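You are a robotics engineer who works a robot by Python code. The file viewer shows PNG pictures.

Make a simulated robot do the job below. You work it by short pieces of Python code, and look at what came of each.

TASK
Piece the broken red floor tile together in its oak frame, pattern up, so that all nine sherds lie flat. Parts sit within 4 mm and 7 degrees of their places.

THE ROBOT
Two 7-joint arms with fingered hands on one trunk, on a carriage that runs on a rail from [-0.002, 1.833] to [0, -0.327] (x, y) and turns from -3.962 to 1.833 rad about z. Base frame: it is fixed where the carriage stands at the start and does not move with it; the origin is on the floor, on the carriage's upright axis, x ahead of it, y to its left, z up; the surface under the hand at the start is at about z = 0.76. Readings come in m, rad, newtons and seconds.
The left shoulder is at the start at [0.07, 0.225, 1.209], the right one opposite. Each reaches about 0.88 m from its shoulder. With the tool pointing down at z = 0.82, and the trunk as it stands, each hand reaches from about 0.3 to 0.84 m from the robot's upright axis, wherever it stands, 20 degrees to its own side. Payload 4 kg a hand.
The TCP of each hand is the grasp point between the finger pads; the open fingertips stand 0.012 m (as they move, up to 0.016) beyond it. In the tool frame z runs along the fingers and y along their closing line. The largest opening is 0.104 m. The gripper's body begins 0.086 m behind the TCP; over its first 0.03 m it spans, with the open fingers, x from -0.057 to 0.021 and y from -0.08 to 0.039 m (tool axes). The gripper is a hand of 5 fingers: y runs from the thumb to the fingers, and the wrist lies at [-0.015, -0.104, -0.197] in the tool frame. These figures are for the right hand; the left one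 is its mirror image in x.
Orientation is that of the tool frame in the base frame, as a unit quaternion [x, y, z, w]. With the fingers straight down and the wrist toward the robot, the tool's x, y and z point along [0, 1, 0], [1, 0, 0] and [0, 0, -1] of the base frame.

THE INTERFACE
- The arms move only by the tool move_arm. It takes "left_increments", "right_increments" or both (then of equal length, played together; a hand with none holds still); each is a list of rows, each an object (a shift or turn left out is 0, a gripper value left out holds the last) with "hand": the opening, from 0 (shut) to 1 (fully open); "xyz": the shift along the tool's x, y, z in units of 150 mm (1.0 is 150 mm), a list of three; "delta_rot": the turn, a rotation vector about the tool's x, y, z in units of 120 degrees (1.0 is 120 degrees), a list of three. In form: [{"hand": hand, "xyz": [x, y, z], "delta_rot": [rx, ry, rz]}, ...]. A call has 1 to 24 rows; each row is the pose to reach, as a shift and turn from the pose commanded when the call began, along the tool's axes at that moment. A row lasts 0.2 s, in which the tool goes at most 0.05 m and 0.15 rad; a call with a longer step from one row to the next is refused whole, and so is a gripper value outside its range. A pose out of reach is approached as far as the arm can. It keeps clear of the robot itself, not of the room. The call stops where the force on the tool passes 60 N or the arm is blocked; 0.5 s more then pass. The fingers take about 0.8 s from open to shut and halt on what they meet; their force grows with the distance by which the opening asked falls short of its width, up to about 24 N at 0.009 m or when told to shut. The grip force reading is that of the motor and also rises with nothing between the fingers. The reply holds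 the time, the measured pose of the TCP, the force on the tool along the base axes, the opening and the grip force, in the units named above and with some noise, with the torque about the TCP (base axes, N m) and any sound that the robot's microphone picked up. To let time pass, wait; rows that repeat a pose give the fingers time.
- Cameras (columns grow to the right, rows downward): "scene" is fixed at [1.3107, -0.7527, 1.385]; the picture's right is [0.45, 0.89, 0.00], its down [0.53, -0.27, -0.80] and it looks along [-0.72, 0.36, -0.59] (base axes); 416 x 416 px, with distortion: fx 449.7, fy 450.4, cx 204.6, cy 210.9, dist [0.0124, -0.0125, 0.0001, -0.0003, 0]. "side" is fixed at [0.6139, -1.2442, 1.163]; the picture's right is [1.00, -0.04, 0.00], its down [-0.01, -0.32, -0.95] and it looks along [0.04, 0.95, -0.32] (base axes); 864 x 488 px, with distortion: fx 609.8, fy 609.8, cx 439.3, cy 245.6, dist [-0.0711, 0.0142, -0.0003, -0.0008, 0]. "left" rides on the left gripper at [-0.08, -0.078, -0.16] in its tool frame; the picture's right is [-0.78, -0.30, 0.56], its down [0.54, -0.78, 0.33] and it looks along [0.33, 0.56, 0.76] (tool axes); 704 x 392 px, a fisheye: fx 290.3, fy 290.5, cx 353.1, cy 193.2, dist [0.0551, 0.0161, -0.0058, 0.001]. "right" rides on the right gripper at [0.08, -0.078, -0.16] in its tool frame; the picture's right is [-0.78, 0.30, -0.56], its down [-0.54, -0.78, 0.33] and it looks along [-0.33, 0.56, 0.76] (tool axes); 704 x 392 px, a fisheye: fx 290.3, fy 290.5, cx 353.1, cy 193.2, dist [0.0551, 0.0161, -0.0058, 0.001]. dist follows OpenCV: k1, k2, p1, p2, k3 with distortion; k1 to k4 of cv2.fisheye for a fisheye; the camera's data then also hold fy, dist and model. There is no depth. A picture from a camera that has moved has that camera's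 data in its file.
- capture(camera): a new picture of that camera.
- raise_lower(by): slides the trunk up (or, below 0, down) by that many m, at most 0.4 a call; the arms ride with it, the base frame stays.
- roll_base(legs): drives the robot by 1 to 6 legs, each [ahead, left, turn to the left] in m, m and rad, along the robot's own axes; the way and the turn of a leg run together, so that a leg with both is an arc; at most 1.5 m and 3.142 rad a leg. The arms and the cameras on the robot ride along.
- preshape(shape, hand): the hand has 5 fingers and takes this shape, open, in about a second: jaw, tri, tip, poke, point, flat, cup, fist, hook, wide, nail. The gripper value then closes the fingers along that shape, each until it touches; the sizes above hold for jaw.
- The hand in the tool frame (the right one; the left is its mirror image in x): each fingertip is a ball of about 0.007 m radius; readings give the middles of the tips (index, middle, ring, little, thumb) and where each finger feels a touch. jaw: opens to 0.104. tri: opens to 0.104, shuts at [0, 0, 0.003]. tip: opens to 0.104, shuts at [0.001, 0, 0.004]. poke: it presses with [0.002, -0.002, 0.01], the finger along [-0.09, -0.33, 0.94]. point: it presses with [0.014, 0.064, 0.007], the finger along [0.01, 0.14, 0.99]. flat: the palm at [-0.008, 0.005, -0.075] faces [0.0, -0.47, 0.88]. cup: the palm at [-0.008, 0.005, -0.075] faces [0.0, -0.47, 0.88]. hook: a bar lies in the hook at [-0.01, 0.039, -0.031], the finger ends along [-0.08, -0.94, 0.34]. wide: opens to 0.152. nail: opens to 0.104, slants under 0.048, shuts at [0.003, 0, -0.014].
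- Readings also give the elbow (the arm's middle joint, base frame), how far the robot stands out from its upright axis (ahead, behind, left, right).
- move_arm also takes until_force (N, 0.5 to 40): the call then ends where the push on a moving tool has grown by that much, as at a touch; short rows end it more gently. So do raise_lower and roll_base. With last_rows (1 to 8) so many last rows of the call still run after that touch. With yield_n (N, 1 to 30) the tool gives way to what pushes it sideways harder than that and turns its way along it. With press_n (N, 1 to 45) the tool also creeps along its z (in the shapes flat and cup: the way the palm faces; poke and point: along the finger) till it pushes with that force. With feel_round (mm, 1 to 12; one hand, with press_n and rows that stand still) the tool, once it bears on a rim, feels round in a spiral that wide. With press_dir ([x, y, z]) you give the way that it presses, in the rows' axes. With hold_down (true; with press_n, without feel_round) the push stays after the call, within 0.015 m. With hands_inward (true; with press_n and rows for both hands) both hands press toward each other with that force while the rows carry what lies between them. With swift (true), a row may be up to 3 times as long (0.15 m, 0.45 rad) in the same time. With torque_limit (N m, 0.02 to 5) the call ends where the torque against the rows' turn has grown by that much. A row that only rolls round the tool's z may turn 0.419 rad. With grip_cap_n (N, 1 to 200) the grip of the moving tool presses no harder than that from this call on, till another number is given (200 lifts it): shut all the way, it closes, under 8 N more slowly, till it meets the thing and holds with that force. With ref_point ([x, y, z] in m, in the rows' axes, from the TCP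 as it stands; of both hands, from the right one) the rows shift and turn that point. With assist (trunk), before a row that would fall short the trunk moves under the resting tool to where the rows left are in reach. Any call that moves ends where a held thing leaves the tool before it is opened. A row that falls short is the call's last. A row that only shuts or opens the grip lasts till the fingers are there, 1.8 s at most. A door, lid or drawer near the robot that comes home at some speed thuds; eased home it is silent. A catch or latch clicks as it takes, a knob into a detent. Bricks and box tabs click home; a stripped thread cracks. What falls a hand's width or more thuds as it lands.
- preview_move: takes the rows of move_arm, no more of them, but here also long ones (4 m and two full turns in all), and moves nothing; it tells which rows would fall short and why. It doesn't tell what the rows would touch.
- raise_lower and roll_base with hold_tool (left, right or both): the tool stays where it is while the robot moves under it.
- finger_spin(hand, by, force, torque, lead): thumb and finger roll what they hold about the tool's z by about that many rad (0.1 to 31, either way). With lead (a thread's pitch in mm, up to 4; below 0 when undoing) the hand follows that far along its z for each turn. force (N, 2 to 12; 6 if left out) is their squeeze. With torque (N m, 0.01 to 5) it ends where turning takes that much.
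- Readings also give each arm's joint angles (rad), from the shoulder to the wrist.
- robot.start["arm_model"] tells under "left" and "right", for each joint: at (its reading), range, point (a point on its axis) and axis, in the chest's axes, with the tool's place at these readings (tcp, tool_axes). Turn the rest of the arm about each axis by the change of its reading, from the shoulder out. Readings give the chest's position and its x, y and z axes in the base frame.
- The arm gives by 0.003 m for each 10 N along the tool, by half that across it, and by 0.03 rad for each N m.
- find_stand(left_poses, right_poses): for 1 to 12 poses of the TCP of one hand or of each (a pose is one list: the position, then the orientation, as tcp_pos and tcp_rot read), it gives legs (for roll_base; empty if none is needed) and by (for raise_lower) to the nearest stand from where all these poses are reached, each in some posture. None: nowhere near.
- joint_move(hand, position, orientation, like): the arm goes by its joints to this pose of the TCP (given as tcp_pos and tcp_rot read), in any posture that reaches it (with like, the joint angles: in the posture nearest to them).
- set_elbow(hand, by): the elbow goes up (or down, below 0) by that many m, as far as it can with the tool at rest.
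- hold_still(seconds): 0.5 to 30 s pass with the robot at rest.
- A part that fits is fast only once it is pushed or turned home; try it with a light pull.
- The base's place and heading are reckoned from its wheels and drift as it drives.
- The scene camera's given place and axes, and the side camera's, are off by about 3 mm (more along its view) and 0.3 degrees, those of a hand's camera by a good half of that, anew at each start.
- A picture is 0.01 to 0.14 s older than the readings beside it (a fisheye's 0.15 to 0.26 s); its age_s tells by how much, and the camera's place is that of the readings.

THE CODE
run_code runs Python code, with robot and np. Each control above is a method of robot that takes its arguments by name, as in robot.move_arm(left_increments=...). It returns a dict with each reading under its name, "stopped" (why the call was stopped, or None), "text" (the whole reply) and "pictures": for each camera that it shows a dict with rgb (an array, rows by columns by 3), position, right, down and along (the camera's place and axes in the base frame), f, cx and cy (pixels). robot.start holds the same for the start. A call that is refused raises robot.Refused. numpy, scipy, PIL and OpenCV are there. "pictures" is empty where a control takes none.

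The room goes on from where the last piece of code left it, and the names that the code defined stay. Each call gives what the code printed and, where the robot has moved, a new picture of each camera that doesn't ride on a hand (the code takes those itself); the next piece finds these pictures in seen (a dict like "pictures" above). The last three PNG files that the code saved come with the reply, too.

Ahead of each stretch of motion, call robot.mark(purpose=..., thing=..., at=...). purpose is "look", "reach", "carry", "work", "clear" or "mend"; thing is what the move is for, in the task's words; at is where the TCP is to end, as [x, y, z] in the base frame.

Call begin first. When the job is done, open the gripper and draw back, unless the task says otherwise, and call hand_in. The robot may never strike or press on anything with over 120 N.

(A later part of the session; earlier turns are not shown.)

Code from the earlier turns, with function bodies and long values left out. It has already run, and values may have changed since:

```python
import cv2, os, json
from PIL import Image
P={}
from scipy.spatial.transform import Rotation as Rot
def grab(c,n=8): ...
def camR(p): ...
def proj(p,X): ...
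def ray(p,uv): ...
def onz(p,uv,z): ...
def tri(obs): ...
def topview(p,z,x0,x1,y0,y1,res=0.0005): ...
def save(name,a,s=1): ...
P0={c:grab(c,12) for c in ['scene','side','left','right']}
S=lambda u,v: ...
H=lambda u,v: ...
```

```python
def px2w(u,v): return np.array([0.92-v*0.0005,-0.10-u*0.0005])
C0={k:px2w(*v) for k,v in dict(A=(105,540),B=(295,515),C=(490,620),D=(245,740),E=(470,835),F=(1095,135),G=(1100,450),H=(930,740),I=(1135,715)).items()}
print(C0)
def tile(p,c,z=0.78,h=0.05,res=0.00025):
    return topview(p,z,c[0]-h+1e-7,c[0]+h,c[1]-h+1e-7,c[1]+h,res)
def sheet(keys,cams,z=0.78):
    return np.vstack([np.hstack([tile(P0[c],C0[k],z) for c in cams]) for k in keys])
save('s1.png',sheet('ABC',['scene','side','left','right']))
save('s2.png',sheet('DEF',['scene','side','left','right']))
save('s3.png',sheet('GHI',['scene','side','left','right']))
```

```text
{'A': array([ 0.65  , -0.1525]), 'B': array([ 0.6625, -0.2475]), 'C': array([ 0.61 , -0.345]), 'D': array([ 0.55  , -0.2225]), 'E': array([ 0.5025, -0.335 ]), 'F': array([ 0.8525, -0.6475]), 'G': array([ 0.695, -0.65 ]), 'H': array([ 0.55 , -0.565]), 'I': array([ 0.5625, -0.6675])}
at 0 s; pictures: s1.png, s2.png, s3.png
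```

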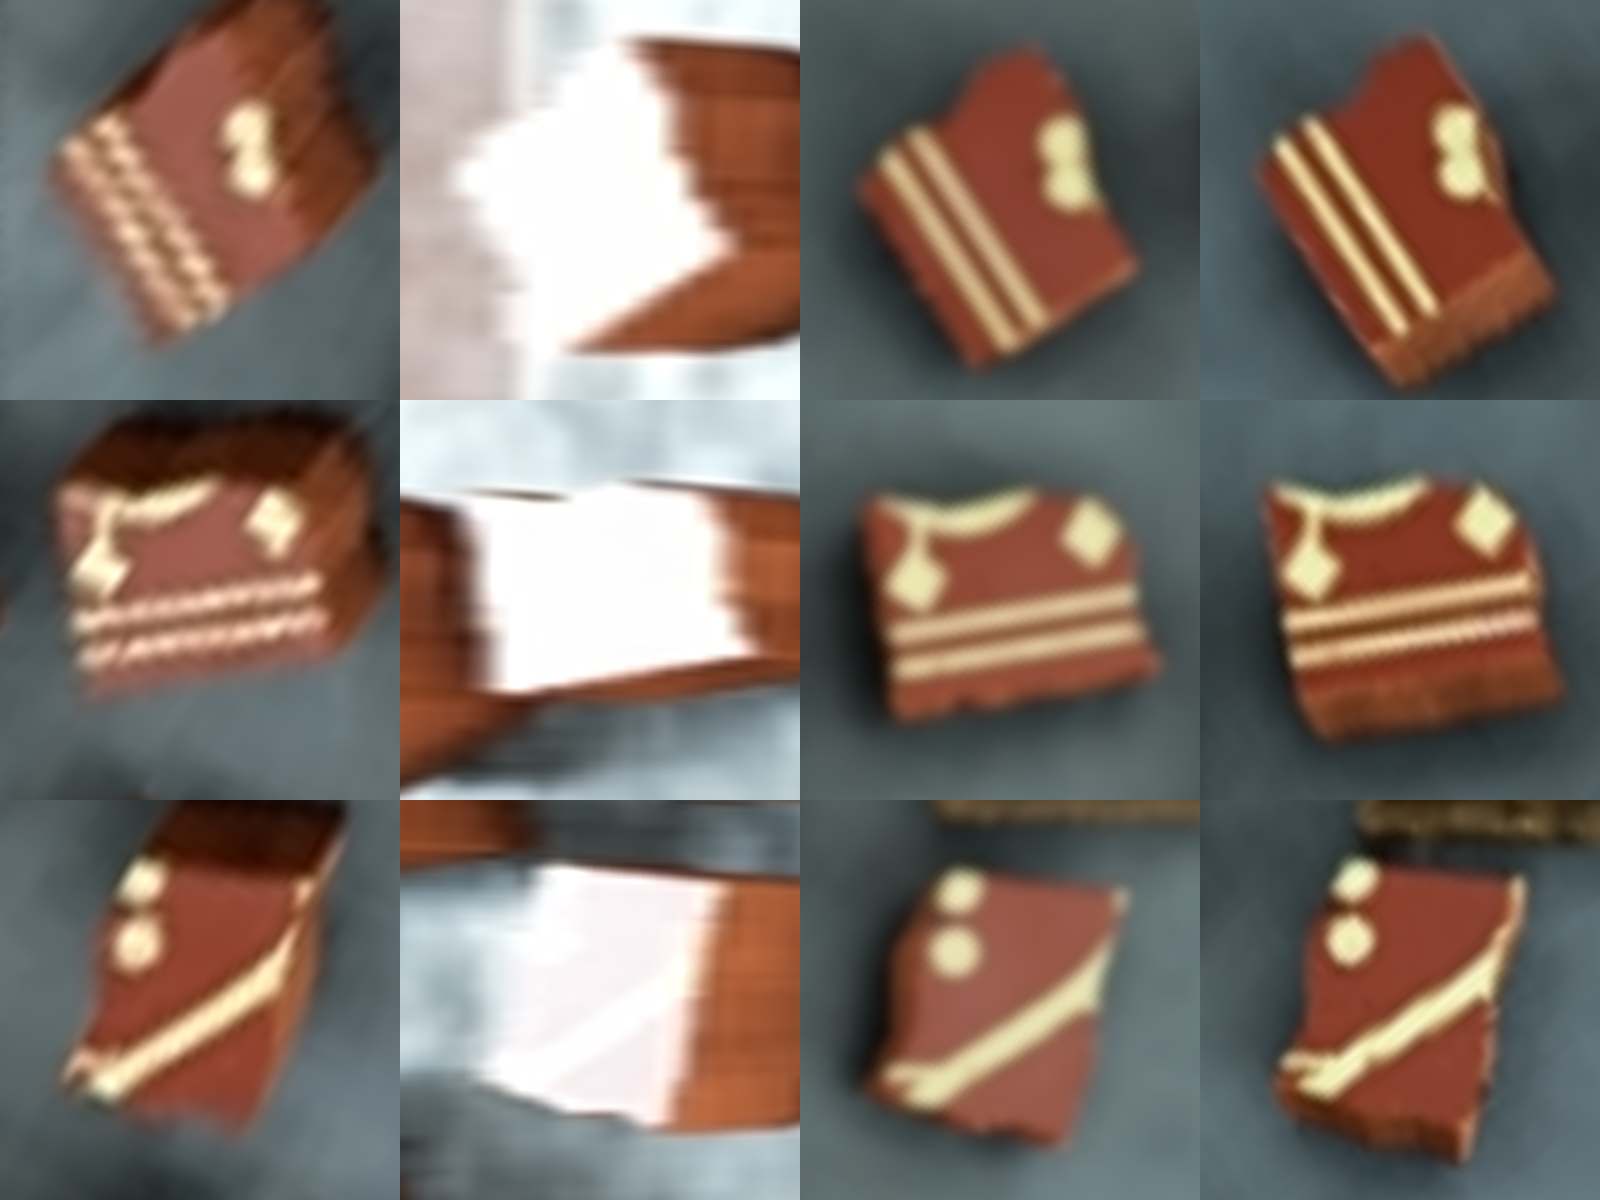

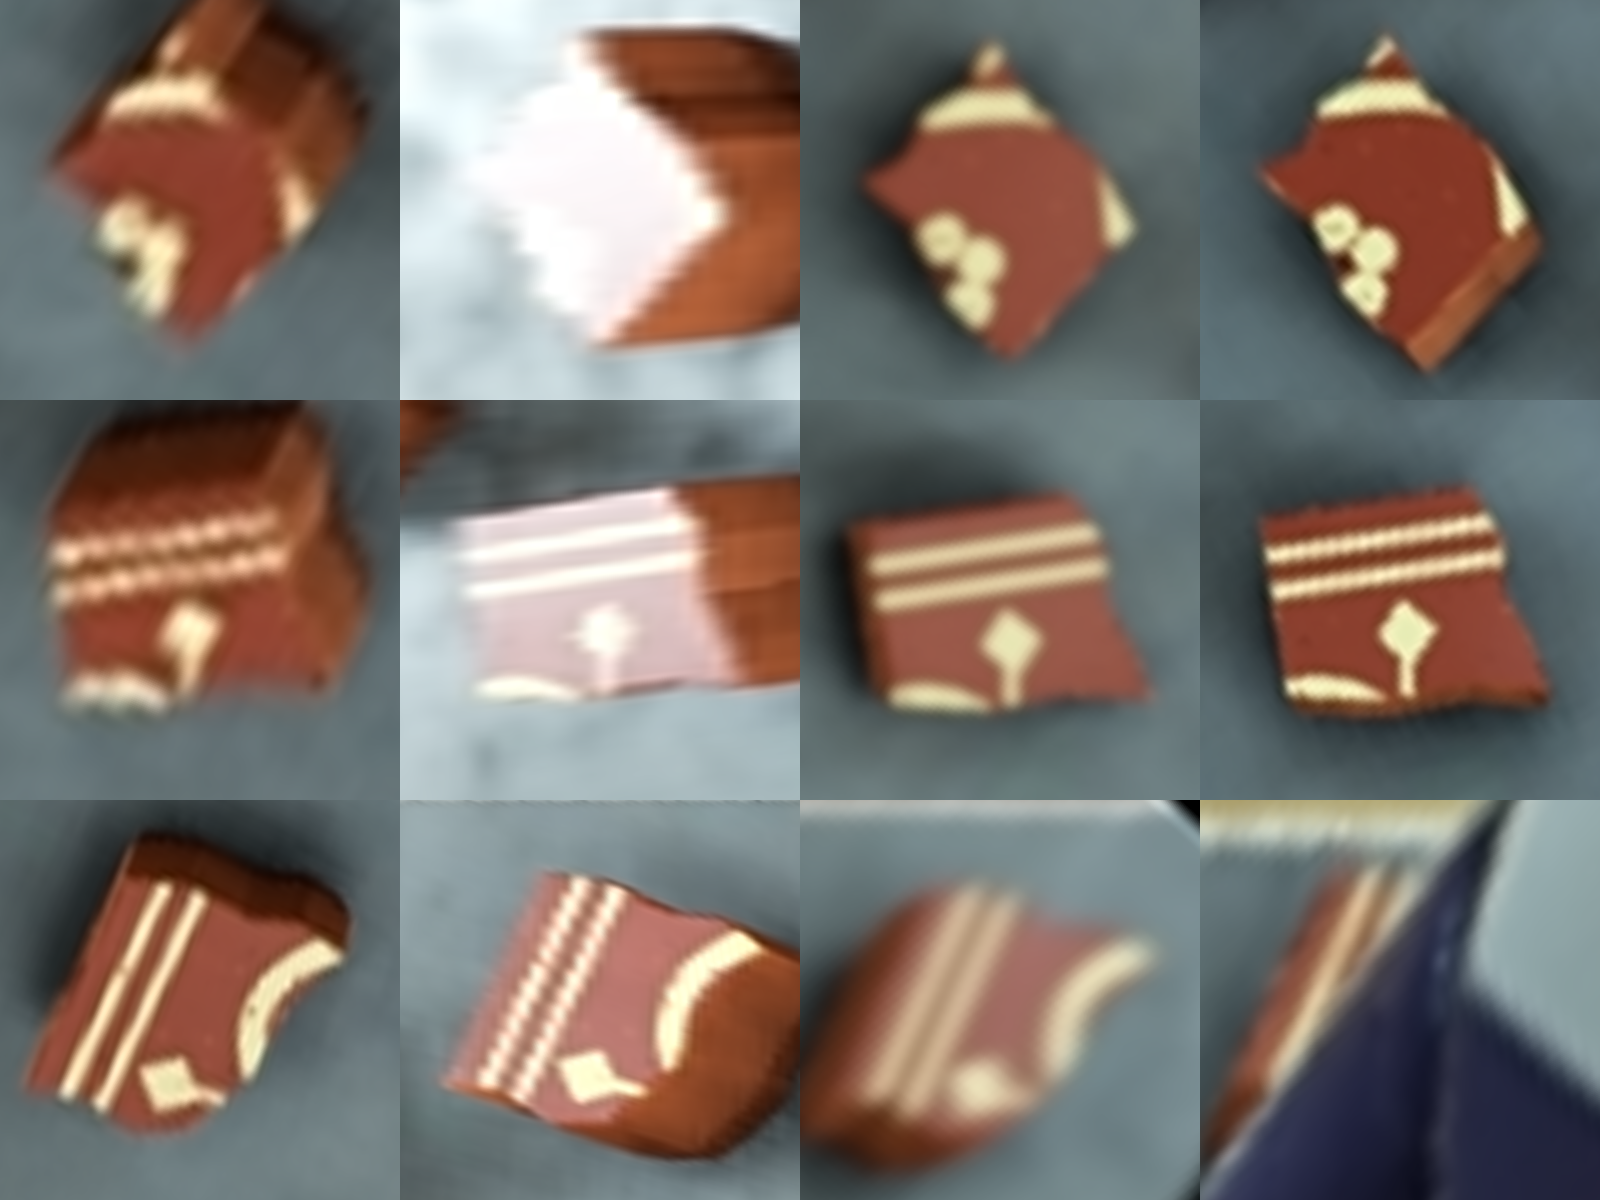

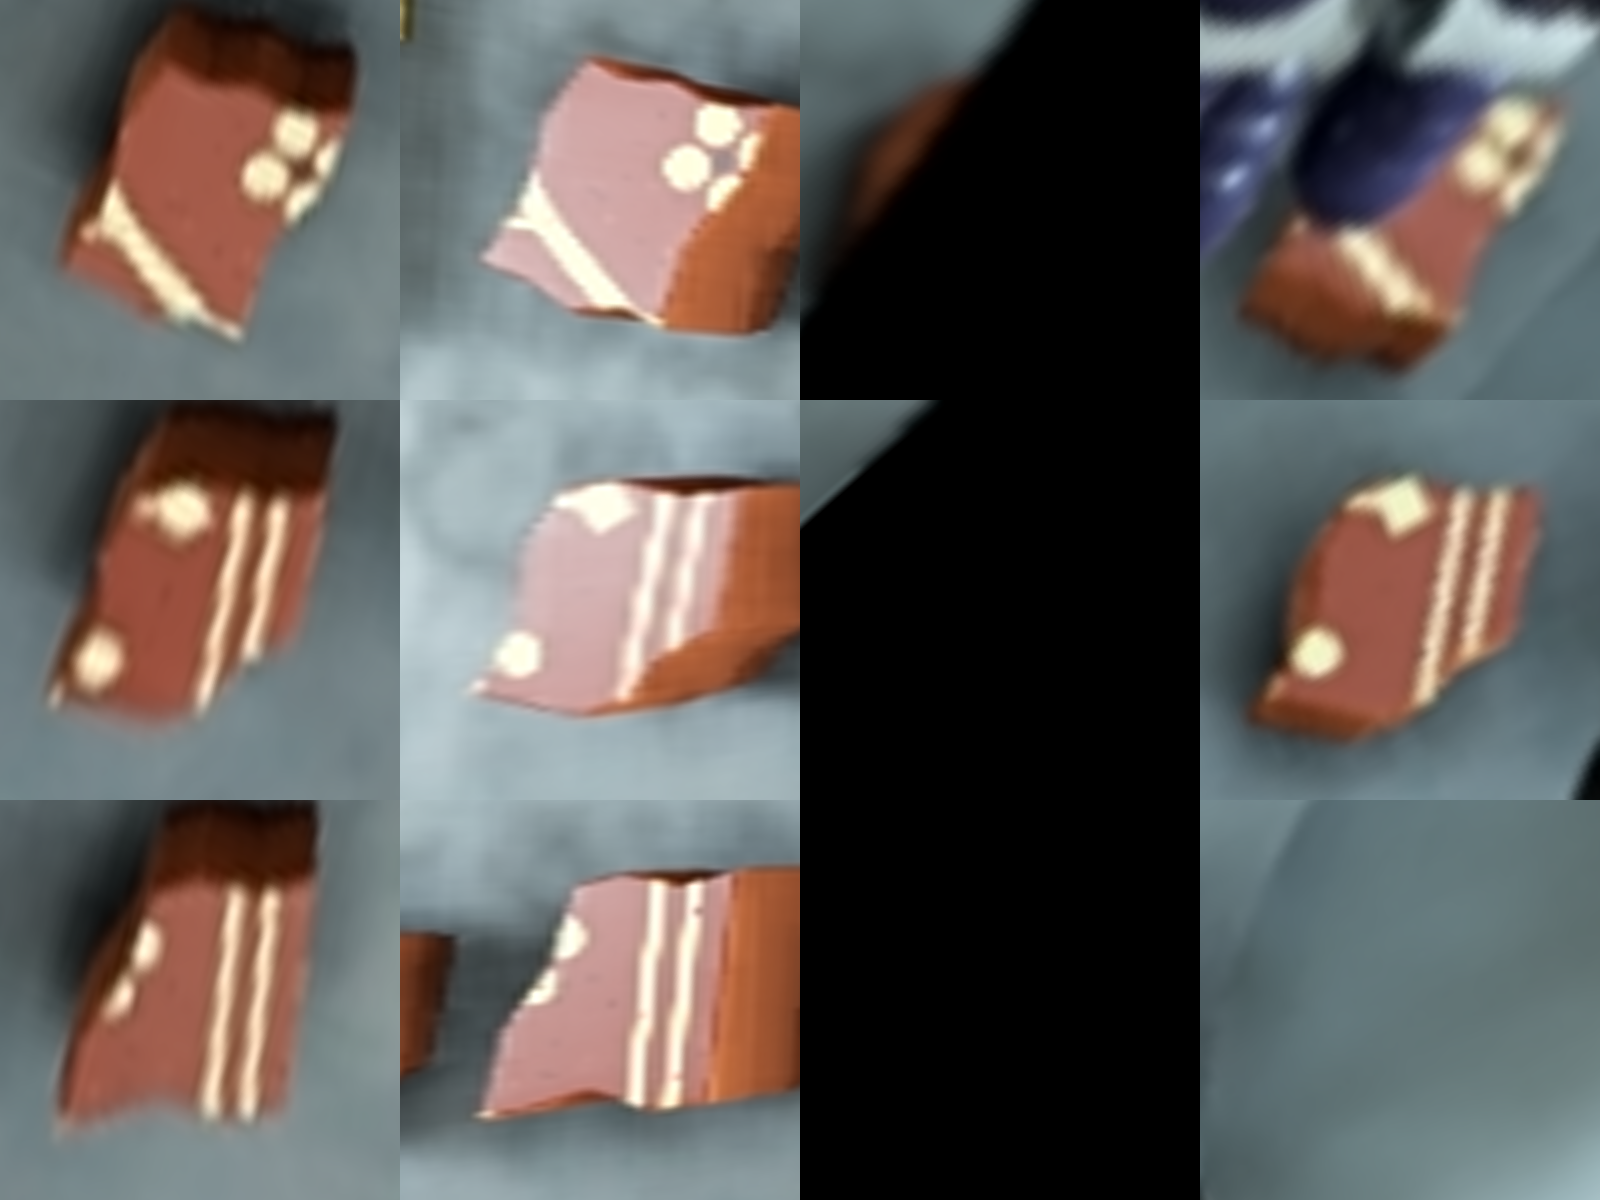

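```python
from scipy.optimize import least_squares
def t2w(c,uv,z=0.78,h=0.05,res=0.00025):
    uv=np.asarray(uv,float).reshape(-1,2)
    return np.c_[c[0]+h-uv[:,1]*res,c[1]+h-uv[:,0]*res,np.full(len(uv),z)]
feat={
 ('A',1):dict(scene=(246,126),left=(262,140),right=(258,128)),
 ('A',2):dict(scene=(250,175),left=(268,188),right=(262,175)),
 ('B',1):dict(scene=(101,170),left=(117,179),right=(111,168)),
 ('B',2):dict(scene=(274,123),left=(290,133),right=(285,122)),
 ('C',1):dict(scene=(142,83),left=(160,90),right=(155,80)),
 ('C',2):dict(scene=(138,143),left=(154,152),right=(150,139)),
 ('D',1):dict(scene=(122,226),left=(142,237),right=(136,228)),
 ('D',2):dict(scene=(163,250),left=(181,261),right=(174,250)),
 ('E',1):dict(scene=(191,229),side=(205,234),left=(210,242),right=(207,231)),
 ('F',1):dict(scene=(167,283),side=(189,276),left=(185,288)),
 ('G',1):dict(scene=(296,132),side=(317,126)),
 ('G',2):dict(scene=(264,176),side=(286,169)),
 ('H',1):dict(scene=(98,261),side=(118,256),right=(117,252)),
 ('H',2):dict(scene=(183,112),side=(205,107),right=(201,106)),
 ('I',1):dict(scene=(146,145),side=(170,138)),
}
OB=[]
for k,d in feat.items():
    for c,uv in d.items():
        T=tile(P0[c],C0[k[0]]).astype(float)[...,1]
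        u,v=uv
        for _ in range(5):
            yy,xx=np.mgrid[:400,:400]; m=np.hypot(xx-u,yy-v)<27
            lo,hi=np.percentile(T[m],3),T[m].max()
            w=np.clip((T-lo)/(hi-lo)-0.45,0,0.35)*m
            u,v=(w*xx).sum()/w.sum(),(w*yy).sum()/w.sum()
        if np.hypot(u-uv[0],v-uv[1])>4: u,v=uv
        OB.append((k,c,proj(P0[c],t2w(C0[k[0]],(u,v)))[0]))
def pert(p,d):
    q=dict(p); R=Rot.from_rotvec(d[3:6]).as_matrix()
    q['position']=p['position']+d[:3]
    M=camR(p)@R.T
    q['right'],q['down'],q['along']=M
    return q
cams=['scene','side','left','right']; fk=list(feat)
sig={'scene':(0.003,0.0052),'side':(0.003,0.0052),'left':(0.002,0.004),'right':(0.002,0.004)}
def resid(x):
    r=[]; Q={}
    for i,c in enumerate(cams):
        d=x[6*i:6*i+6]; Q[c]=pert(P0[c],d); r+=list(d[:3]/sig[c][0])+list(d[3:]/sig[c][1])
    z=x[24]; pts=x[25:].reshape(-1,2)
    for k,c,uv in OB:
        r+=list((proj(Q[c],np.r_[pts[fk.index(k)],z])-uv)/0.25)
    return np.array(r)
x0=np.r_[np.zeros(24),0.78,np.concatenate([t2w(C0[k[0]],list(feat[k].values())[-1])[0,:2] for k in fk])]
s=least_squares(resid,x0,x_scale=0.001)
print(s.cost,len(OB)); print(np.round(s.x[:24].reshape(4,6)*1000,1), s.x[24])
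cov=np.linalg.inv(s.jac.T@s.jac); print(np.sqrt(np.diag(cov))[24:29])
Q0={c:pert(P0[c],s.x[6*i:6*i+6]) for i,c in enumerate(cams)}; ZT=s.x[24]
def frameview(p,z,res=0.0002): return topview(p,z,0.65,0.85,-0.555,-0.325,res)
save('f1.png',frameview(Q0['scene'],ZT)); save('f2.png',frameview(Q0['right'],ZT)); save('f3.png',frameview(Q0['left'],ZT))
```

```text
7.111364438850467 43
[[ 1.3 -1.8  0.5  0.7 -0.5  4.2]
 [-1.1  2.4  0.8 -2.3 -0.3  0.9]
 [ 0.4  0.4  0.2  1.4 -1.4  0.2]
 [-0.5 -0.6 -0.8  1.3  1.7 -0.3]] 0.7795704330546459
[0.00189386 0.00157547 0.00172968 0.0015648  0.00172636]
at 0 s; pictures: f1.png, f2.png, f3.png
```

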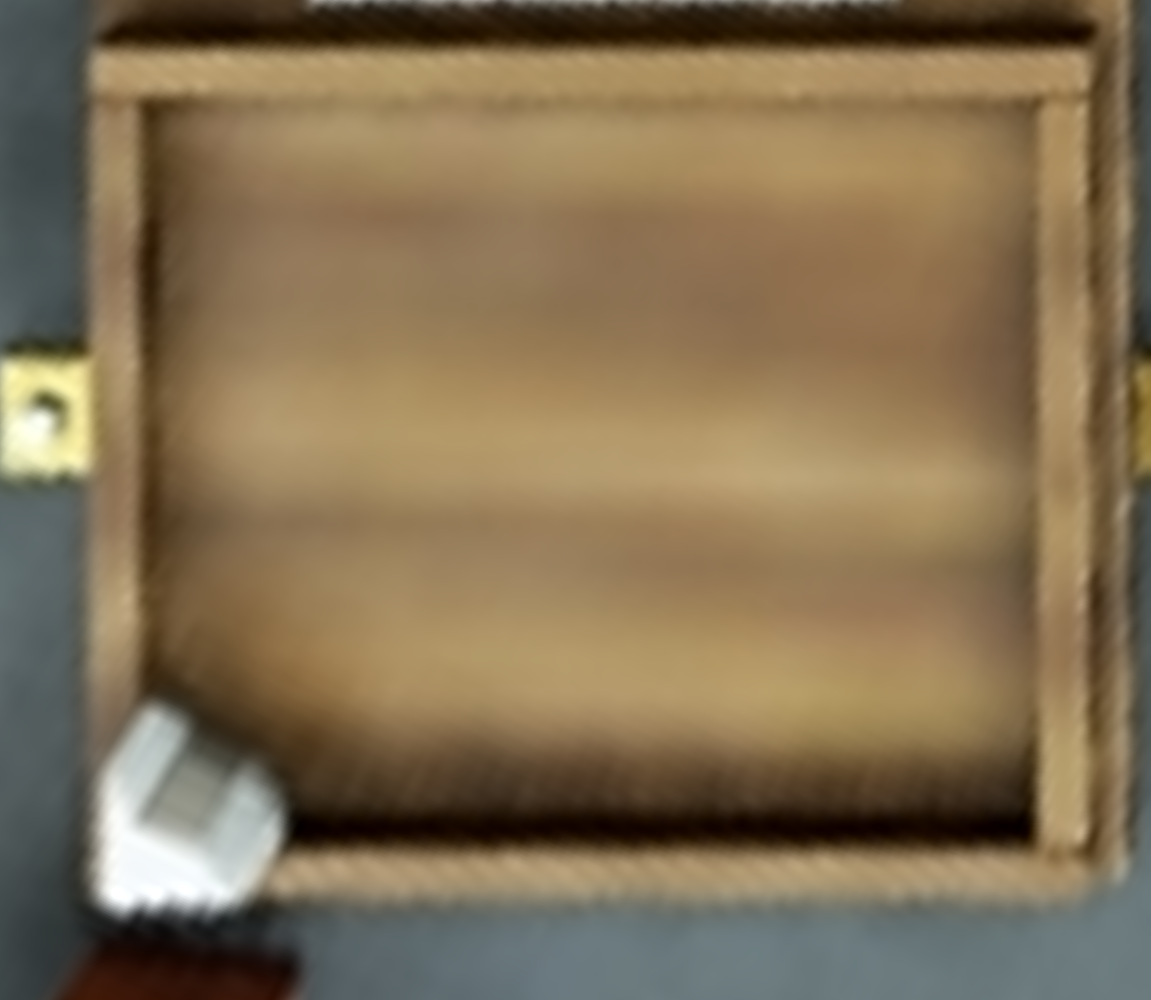

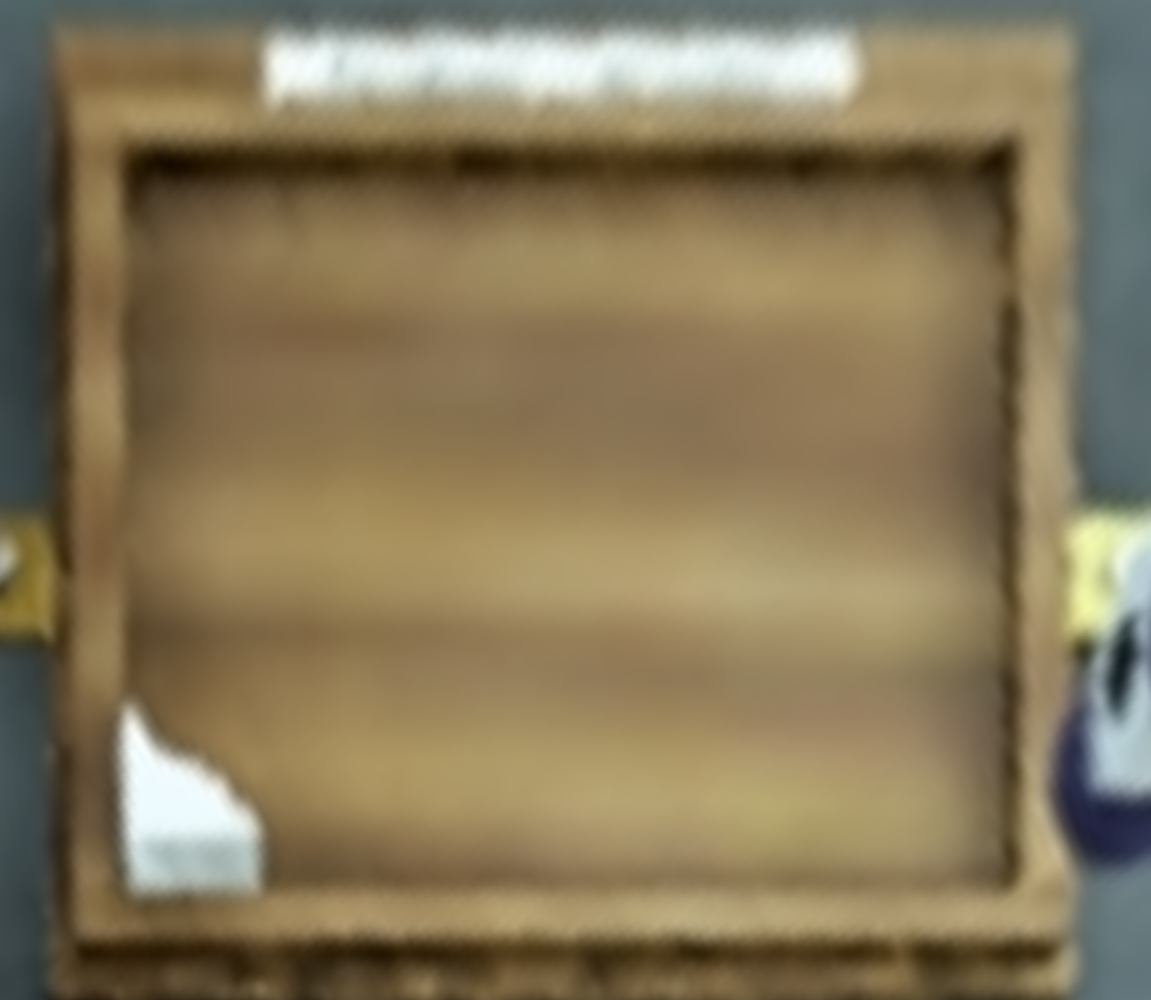

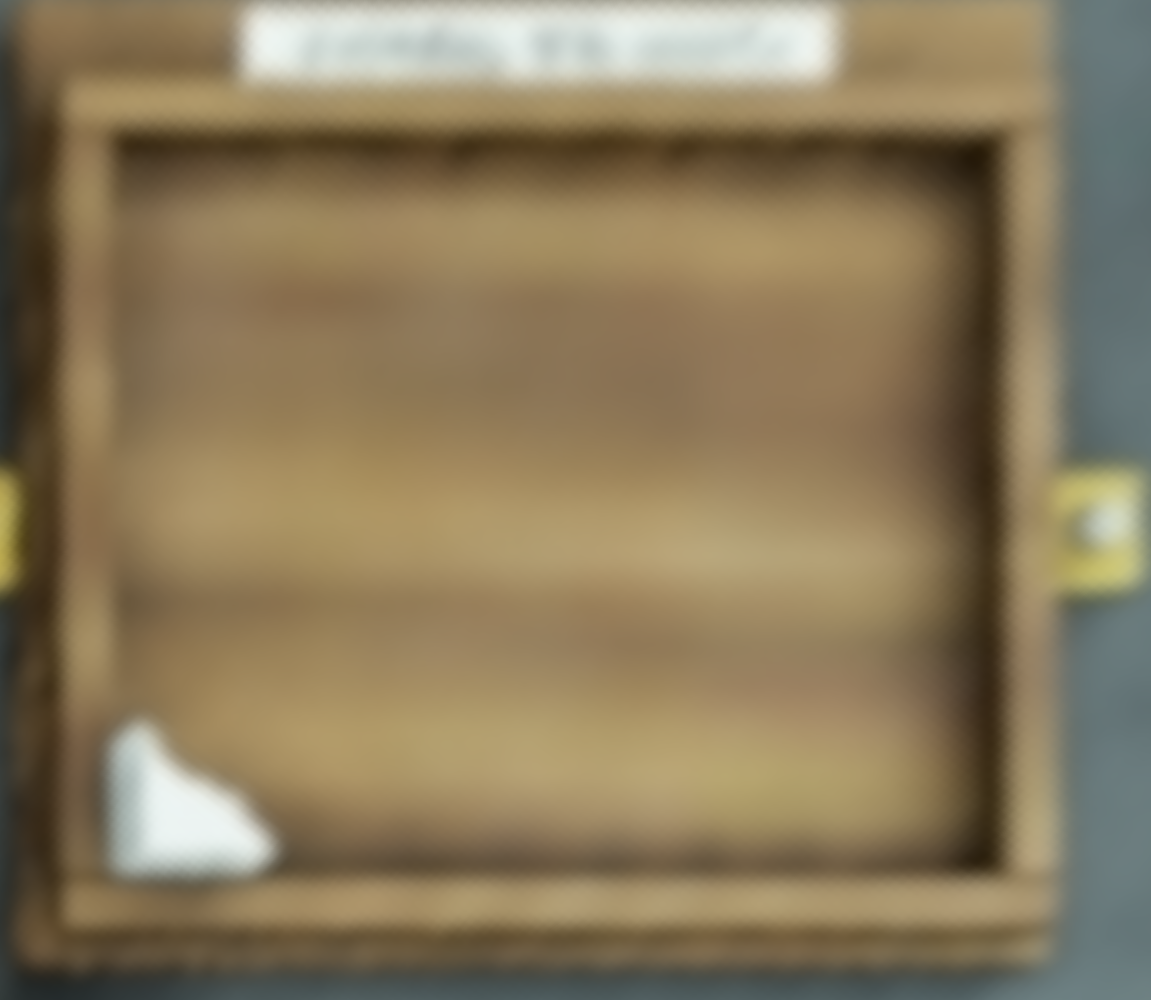

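```python
def fo(c,uv): return (Q0[c],proj(Q0[c],np.array([0.85-uv[1]*0.0002,-0.325-uv[0]*0.0002,ZT])))
pts={'FL':dict(scene=(141,99),right=(125,148),left=(113,130)),
'FR':dict(scene=(1037,97),right=(1019,143),left=(1003,130)),
'NR':dict(scene=(1035,842),right=(1019,887),left=(1003,874)),
'outNR':dict(scene=(1087,895),right=(1070,940),left=(1056,928)),
'outNL':dict(right=(75,941),left=(61,928)),
'plasterNL':dict(scene=(88,915),right=(122,838),left=(140,865)),
}
for k,d in pts.items():
    X,e=tri([fo(c,uv) for c,uv in d.items()]); print(k,np.round(X,4),e)
# label corners
def so(c,uv): return (Q0[c],proj(Q0[c],np.array([0.92-uv[1]*0.0005,-0.10-uv[0]*0.0005,0.78])) ) 
def so(c,uv): return (Q0[c],proj(P0[c],np.array([0.92-uv[1]*0.0005,-0.10-uv[0]*0.0005,0.78])) ) 
print('label',tri([so('scene',(569,110)),so('left',(548,147)),so('right',(556,149))]))
print('label',tri([so('scene',(806,110)),so('left',(786,147)),so('right',(793,149))]))
print('tab',tri([so('scene',(443,280)),so('left',(414,331)),so('right',(428,342))]))
# vertical sections from side camera
def vsec(p,y,x0,x1,z0,z1,res=0.0002):
    xs=np.arange(x0,x1,res); zs=np.arange(z1,z0,-res)
    G=np.stack(np.broadcast_arrays(xs[None,:],np.full((1,1),y),zs[:,None]),-1)
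    uv=proj(p,G).astype(np.float32)
    return cv2.remap(p['rgb'],uv[...,0],uv[...,1],cv2.INTER_CUBIC)
save('v1.png',np.vstack([vsec(Q0['side'],-0.5405,0.64,0.88,0.74,0.80),vsec(Q0['side'],-0.351,0.64,0.88,0.74,0.80),vsec(Q0['side'],-0.695,0.50,0.74,0.74,0.80)]))
```

```text
FL [ 0.8265 -0.3497  0.7746] [array([0.2, 0.1]), array([ 0.1, -0.1]), array([0.2, 0.1])]
FR [ 0.827  -0.5303  0.7745] [array([0.2, 0.1]), array([-0.2, -0.1]), array([ 0.3, -0.2])]
NR [ 0.6765 -0.5302  0.7744] [array([0. , 0.1]), array([-0.3, -0.2]), array([ 0.3, -0.2])]
outNR [ 0.6657 -0.5407  0.7745] [array([-0. ,  0.1]), array([-0.2, -0.1]), array([ 0.2, -0.1])]
outNL [ 0.666  -0.3395  0.7737] [array([-0.1,  0. ]), array([ 0. , -0.1])]
plasterNL [ 0.6754 -0.3493  0.7881] [array([-0.5, -0.1]), array([-0.3, -0.1]), array([-0.5, -0.3])]
label (array([ 0.85585431, -0.37897964,  0.76783829]), [array([ 0.5, -0.1]), array([ 0.2, -0.2]), array([0. , 0.4])])
label (array([ 0.8560854 , -0.50053081,  0.76771312]), [array([ 0.2, -0.1]), array([-0.2, -0.1]), array([0.1, 0.3])])
tab (array([ 0.76370408, -0.31181603,  0.76199174]), [array([0.1, 0.1]), array([ 0.2, -0. ]), array([-0.1, -0.1])])
at 0 s; pictures: v1.png
```

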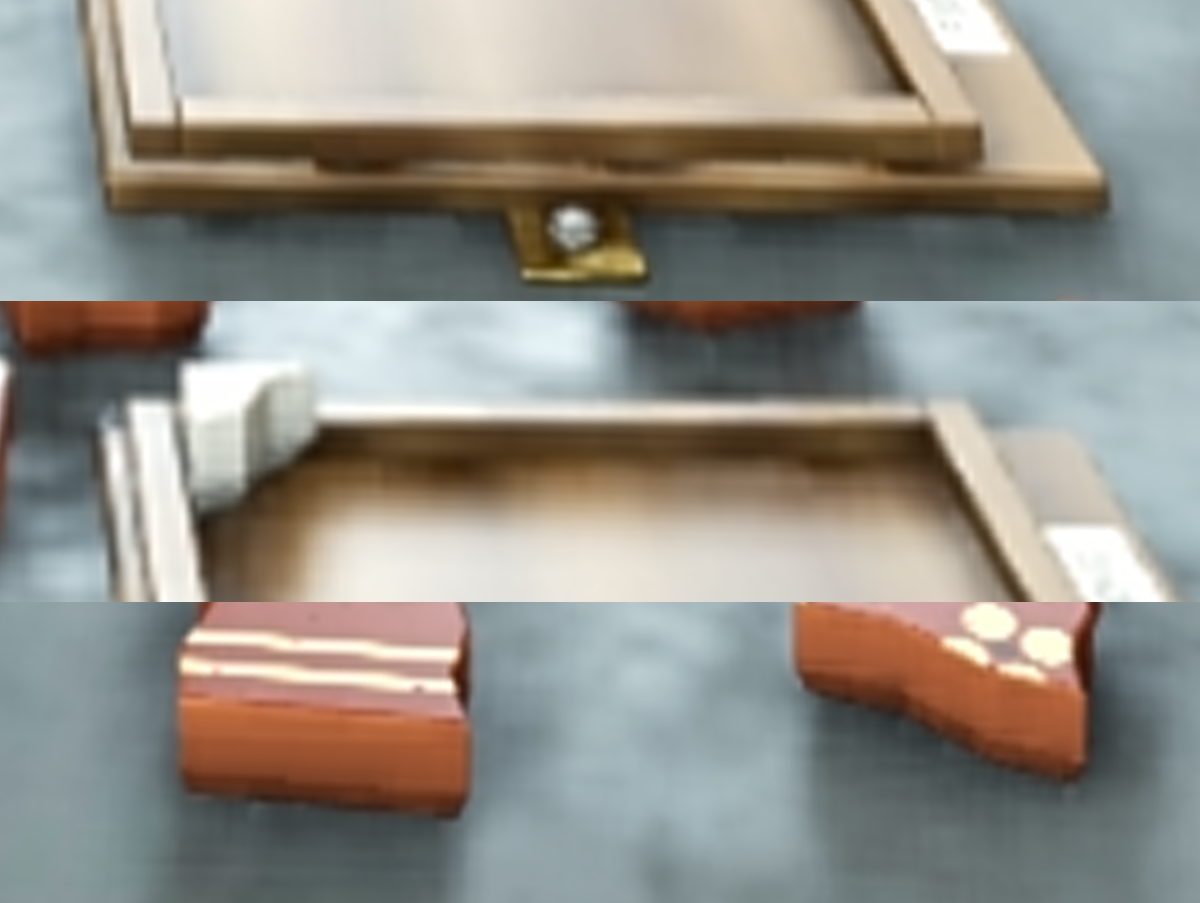

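```python
from scipy import ndimage as ndi
use={'A':['scene','left','right'],'B':['scene','left','right'],'C':['scene','left','right'],'D':['scene','left','right'],'E':['scene','left','right'],
     'F':['scene','side','left'],'G':['scene','side'],'H':['scene','side','right'],'I':['scene','side']}
def redness(T):
    T=T.astype(np.float32); return T[...,0]-T[...,2]
MASK={}
rows=[]
for k in 'ABCDEFGHI':
    ms=[]
    for c in use[k]:
        T=tile(Q0[c],C0[k],ZT); r=redness(T)
        ms.append(ndi.binary_fill_holes(r>22))
    m=np.all(ms,0); l,n=ndi.label(m); m=l==l[200,200]; MASK[k]=m
    best=dict(A='right',B='right',C='right',D='right',E='right',F='scene',G='scene',H='right',I='side')[k]
    T=tile(Q0[best],C0[k],ZT).copy()
    cs,_=cv2.findContours(m.astype(np.uint8),cv2.RETR_EXTERNAL,cv2.CHAIN_APPROX_NONE)
    cv2.drawContours(T,cs,-1,(0,255,0),1); rows.append(T); print(k,m.sum()*0.0625)
save('m.png',np.vstack([np.hstack(rows[i*3:i*3+3]) for i in range(3)]),1.25)
print(sum(m.sum() for m in MASK.values())*0.0625,150.3*180.5)
```

```text
A 3121.125
B 3076.1875
C 3013.4375
D 2737.5
E 3029.75
F 2812.8125
G 2822.75
H 2340.0625
I 2801.75
25755.375 27129.15
at 0 s; pictures: m.png
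```

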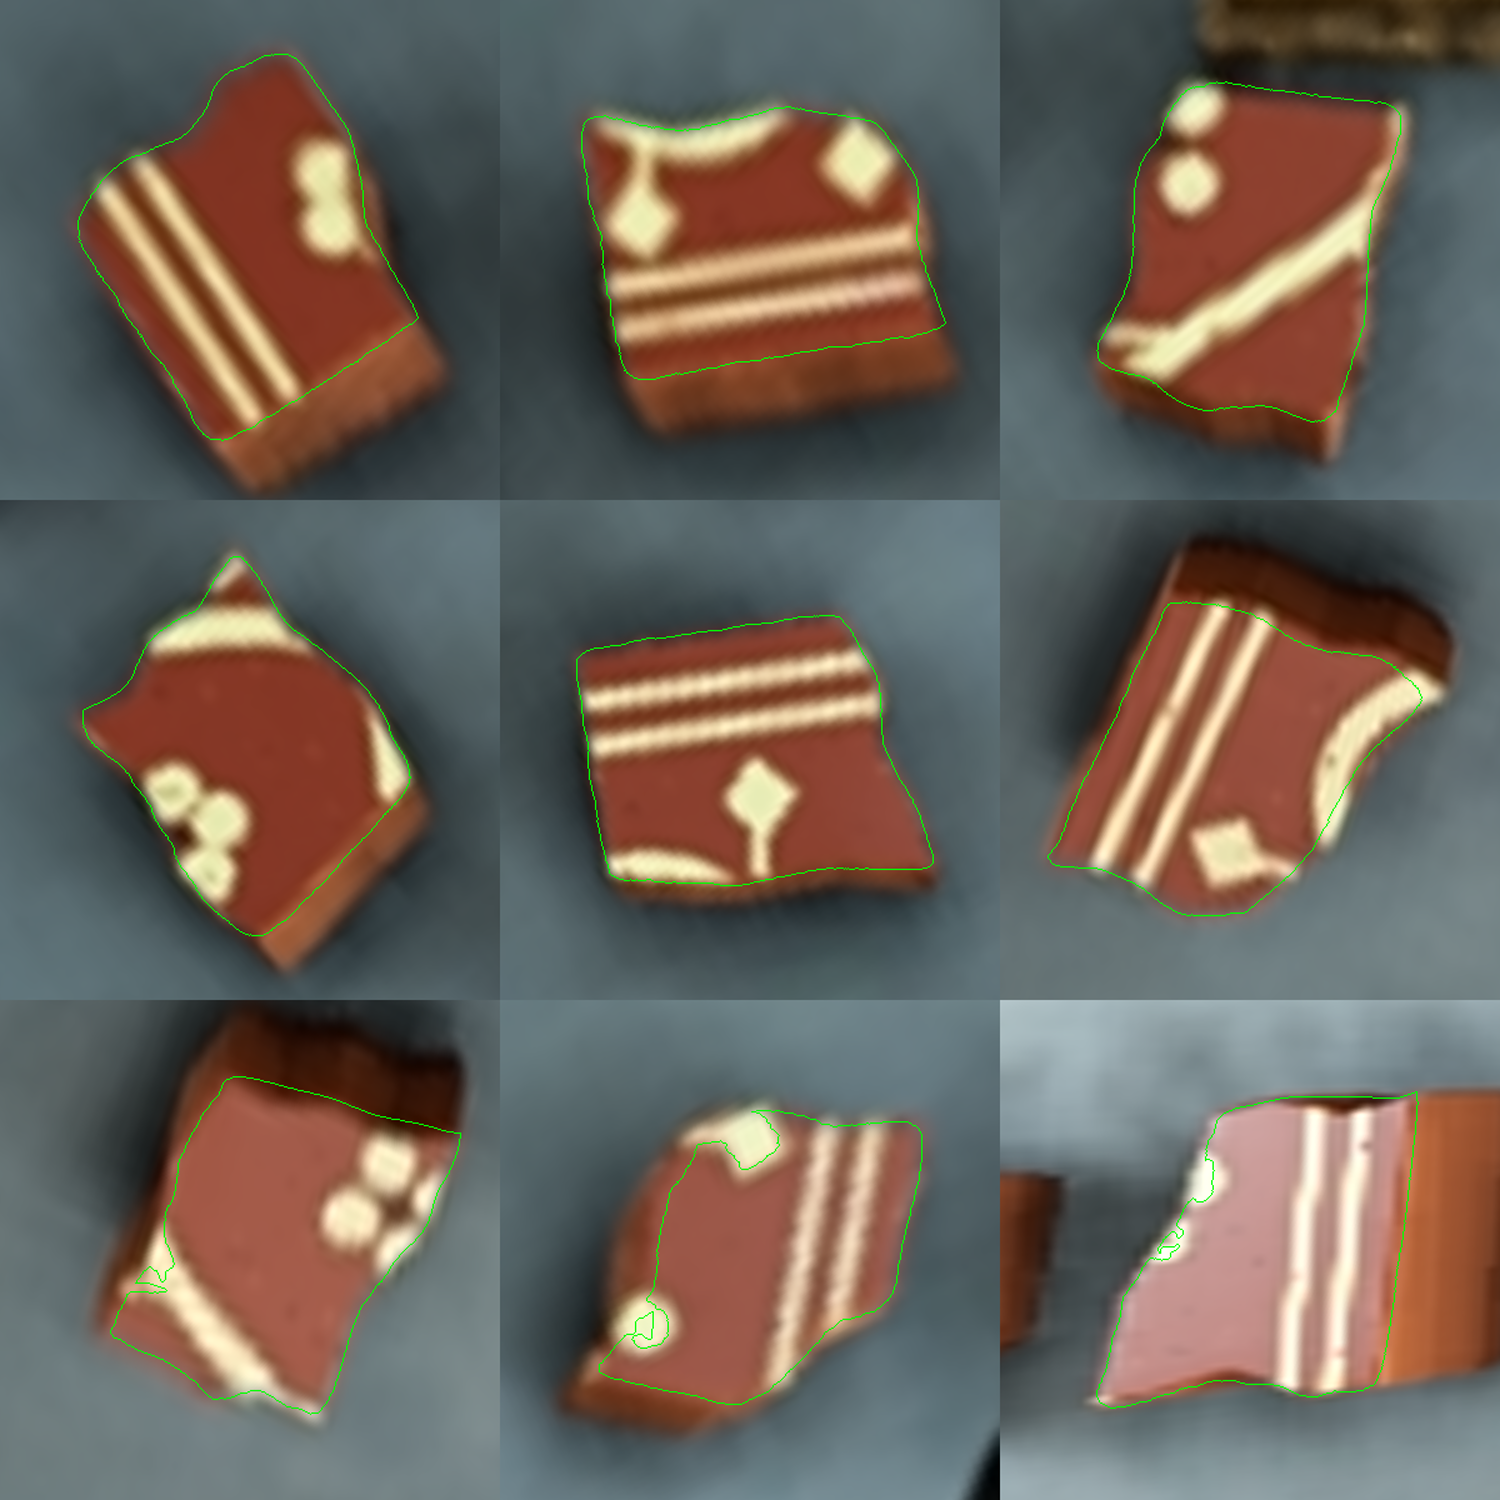

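```python
FC=np.array([0.7516,-0.4400]); FH=np.array([0.0751,0.0903])
bestc=dict(A='right',B='right',C='right',D='right',E='right',F='scene',G='scene',H='side',I='side')
def R2(a): return np.array([[np.cos(a),-np.sin(a)],[np.sin(a),np.cos(a)]])
TEX={k:tile(Q0[bestc[k]],C0[k],ZT) for k in MASK}
def assemble(pl,res=0.0002,masks=None):
    masks=masks or MASK
    xs=np.arange(0.095,-0.095,-res); ys=np.arange(0.11,-0.11,-res)
    G=np.stack(np.broadcast_arrays(xs[:,None],ys[None,:]),-1)
    out=np.zeros(G.shape[:2]+(3,),np.float32); n=np.zeros(G.shape[:2])
    for k,(x,y,a) in pl.items():
        L=(G-np.array([x,y]))@R2(np.radians(a))
        u=((0.05-L[...,1])/0.00025).astype(np.float32); v=((0.05-L[...,0])/0.00025).astype(np.float32)
        m=cv2.remap(masks[k].astype(np.uint8),u,v,cv2.INTER_NEAREST)>0
        out[m]+=cv2.remap(TEX[k],u,v,cv2.INTER_LINEAR)[m]; n+=m
    out/=np.maximum(n,1)[...,None]; out[n>1]=out[n>1]*0.5+np.array([0,0,128])
    out=out.astype(np.uint8)
    a=((0.11-FH[1])/res,(0.095-FH[0])/res); b=((0.11+FH[1])/res,(0.095+FH[0])/res)
    cv2.rectangle(out,tuple(int(round(t)) for t in a),tuple(int(round(t)) for t in b),(0,255,0),1)
    return out
pl1=dict(H=(-0.05,0.062,-79.3),I=(-0.053,0,-84.8),A=(-0.053,-0.064,56.6),E=(0.055,0.062,-8.3),F=(0.055,0,-64.7),B=(0.055,-0.064,170.8),G=(0,0,-65),C=(0,0.062,97),D=(0,-0.064,45))
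pl2=dict(H=(-0.05,0.062,-79.3),F=(-0.053,0,115.3),E=(-0.053,-0.064,171.7),A=(0.055,0.062,-123.4),I=(0.055,0,95.2),B=(0.055,-0.064,170.8),G=(0,0,115),D=(0,0.062,-135),C=(0,-0.064,-83))
save('a1.png',assemble(pl1)); save('a2.png',assemble(pl2))
```

```text
at 0 s; pictures: a1.png, a2.png
```

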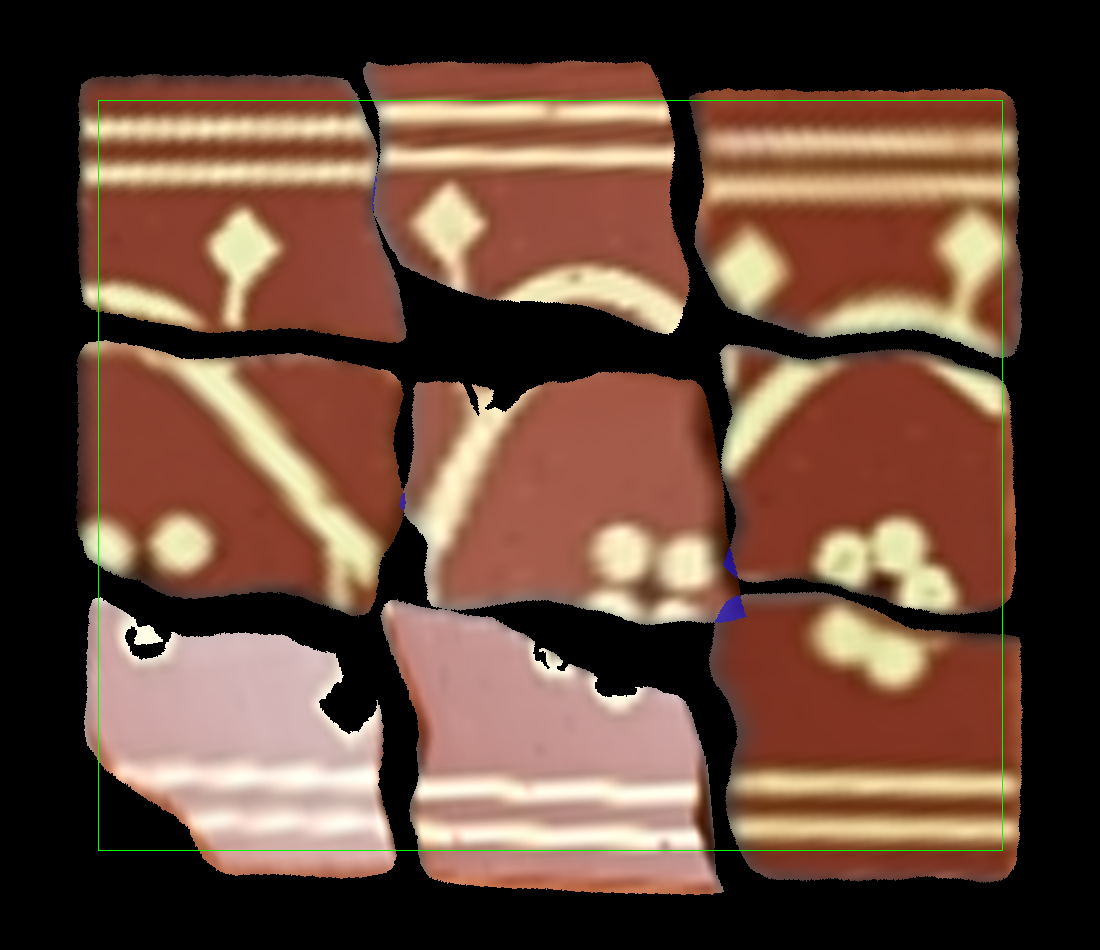

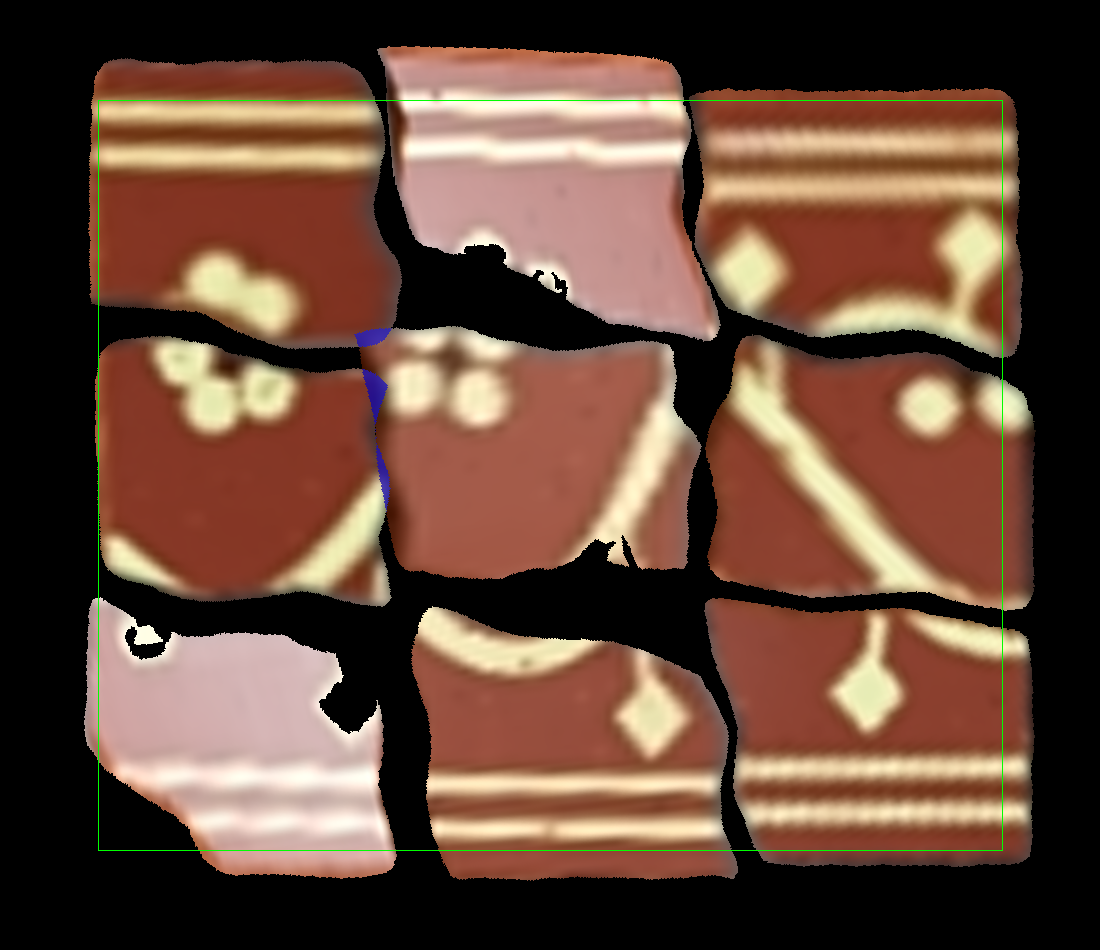

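```python
ROT0=dict(H=-79.3,I=-84.8,A=56.6,E=-8.3,F=-64.7,B=170.8,G=-80.,C=97.,D=45.)
# local frame of a sherd: axes of the finished tile; pose=(x,y,yaw) of that frame in the base
POSE0={k:np.array([*C0[k],-np.radians(ROT0[k])]) for k in C0}
def lview(p,pose,z,h=0.05,res=0.0002,interp=cv2.INTER_CUBIC):
    n=int(round(2*h/res)); t=h-np.arange(n)*res
    L=np.stack(np.broadcast_arrays(t[:,None],t[None,:]),-1)
    W=L@R2(pose[2]).T+pose[:2]
    uv=proj(p,np.concatenate([W,np.full((n,n,1),z)],-1)).astype(np.float32)
    return np.clip(cv2.remap(np.asarray(p['rgb'],np.float32),uv[...,0],uv[...,1],interp),0,255).astype(np.uint8)
def grid(T,step=50):
    T=T.copy()
    for i in range(0,T.shape[0],step):
        for j in range(0,T.shape[1],step): cv2.circle(T,(j,i),1,(0,255,255),-1)
    return T
use3={'A':['scene','left','right'],'B':['scene','left','right'],'C':['scene','left','right'],'D':['side','left','right'],'E':['side','left','right'],
     'F':['scene','side','left'],'G':['scene','side','right'],'H':['scene','side','right'],'I':['scene','side','side']}
for n,ks in enumerate(['HIA','CGD','EFB']):
    save(f't{n}.png',np.vstack([np.hstack([grid(lview(Q0[c],POSE0[k],ZT)) for c in use3[k]]) for k in ks]))
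```

```text
at 0 s; pictures: t0.png, t1.png, t2.png
```

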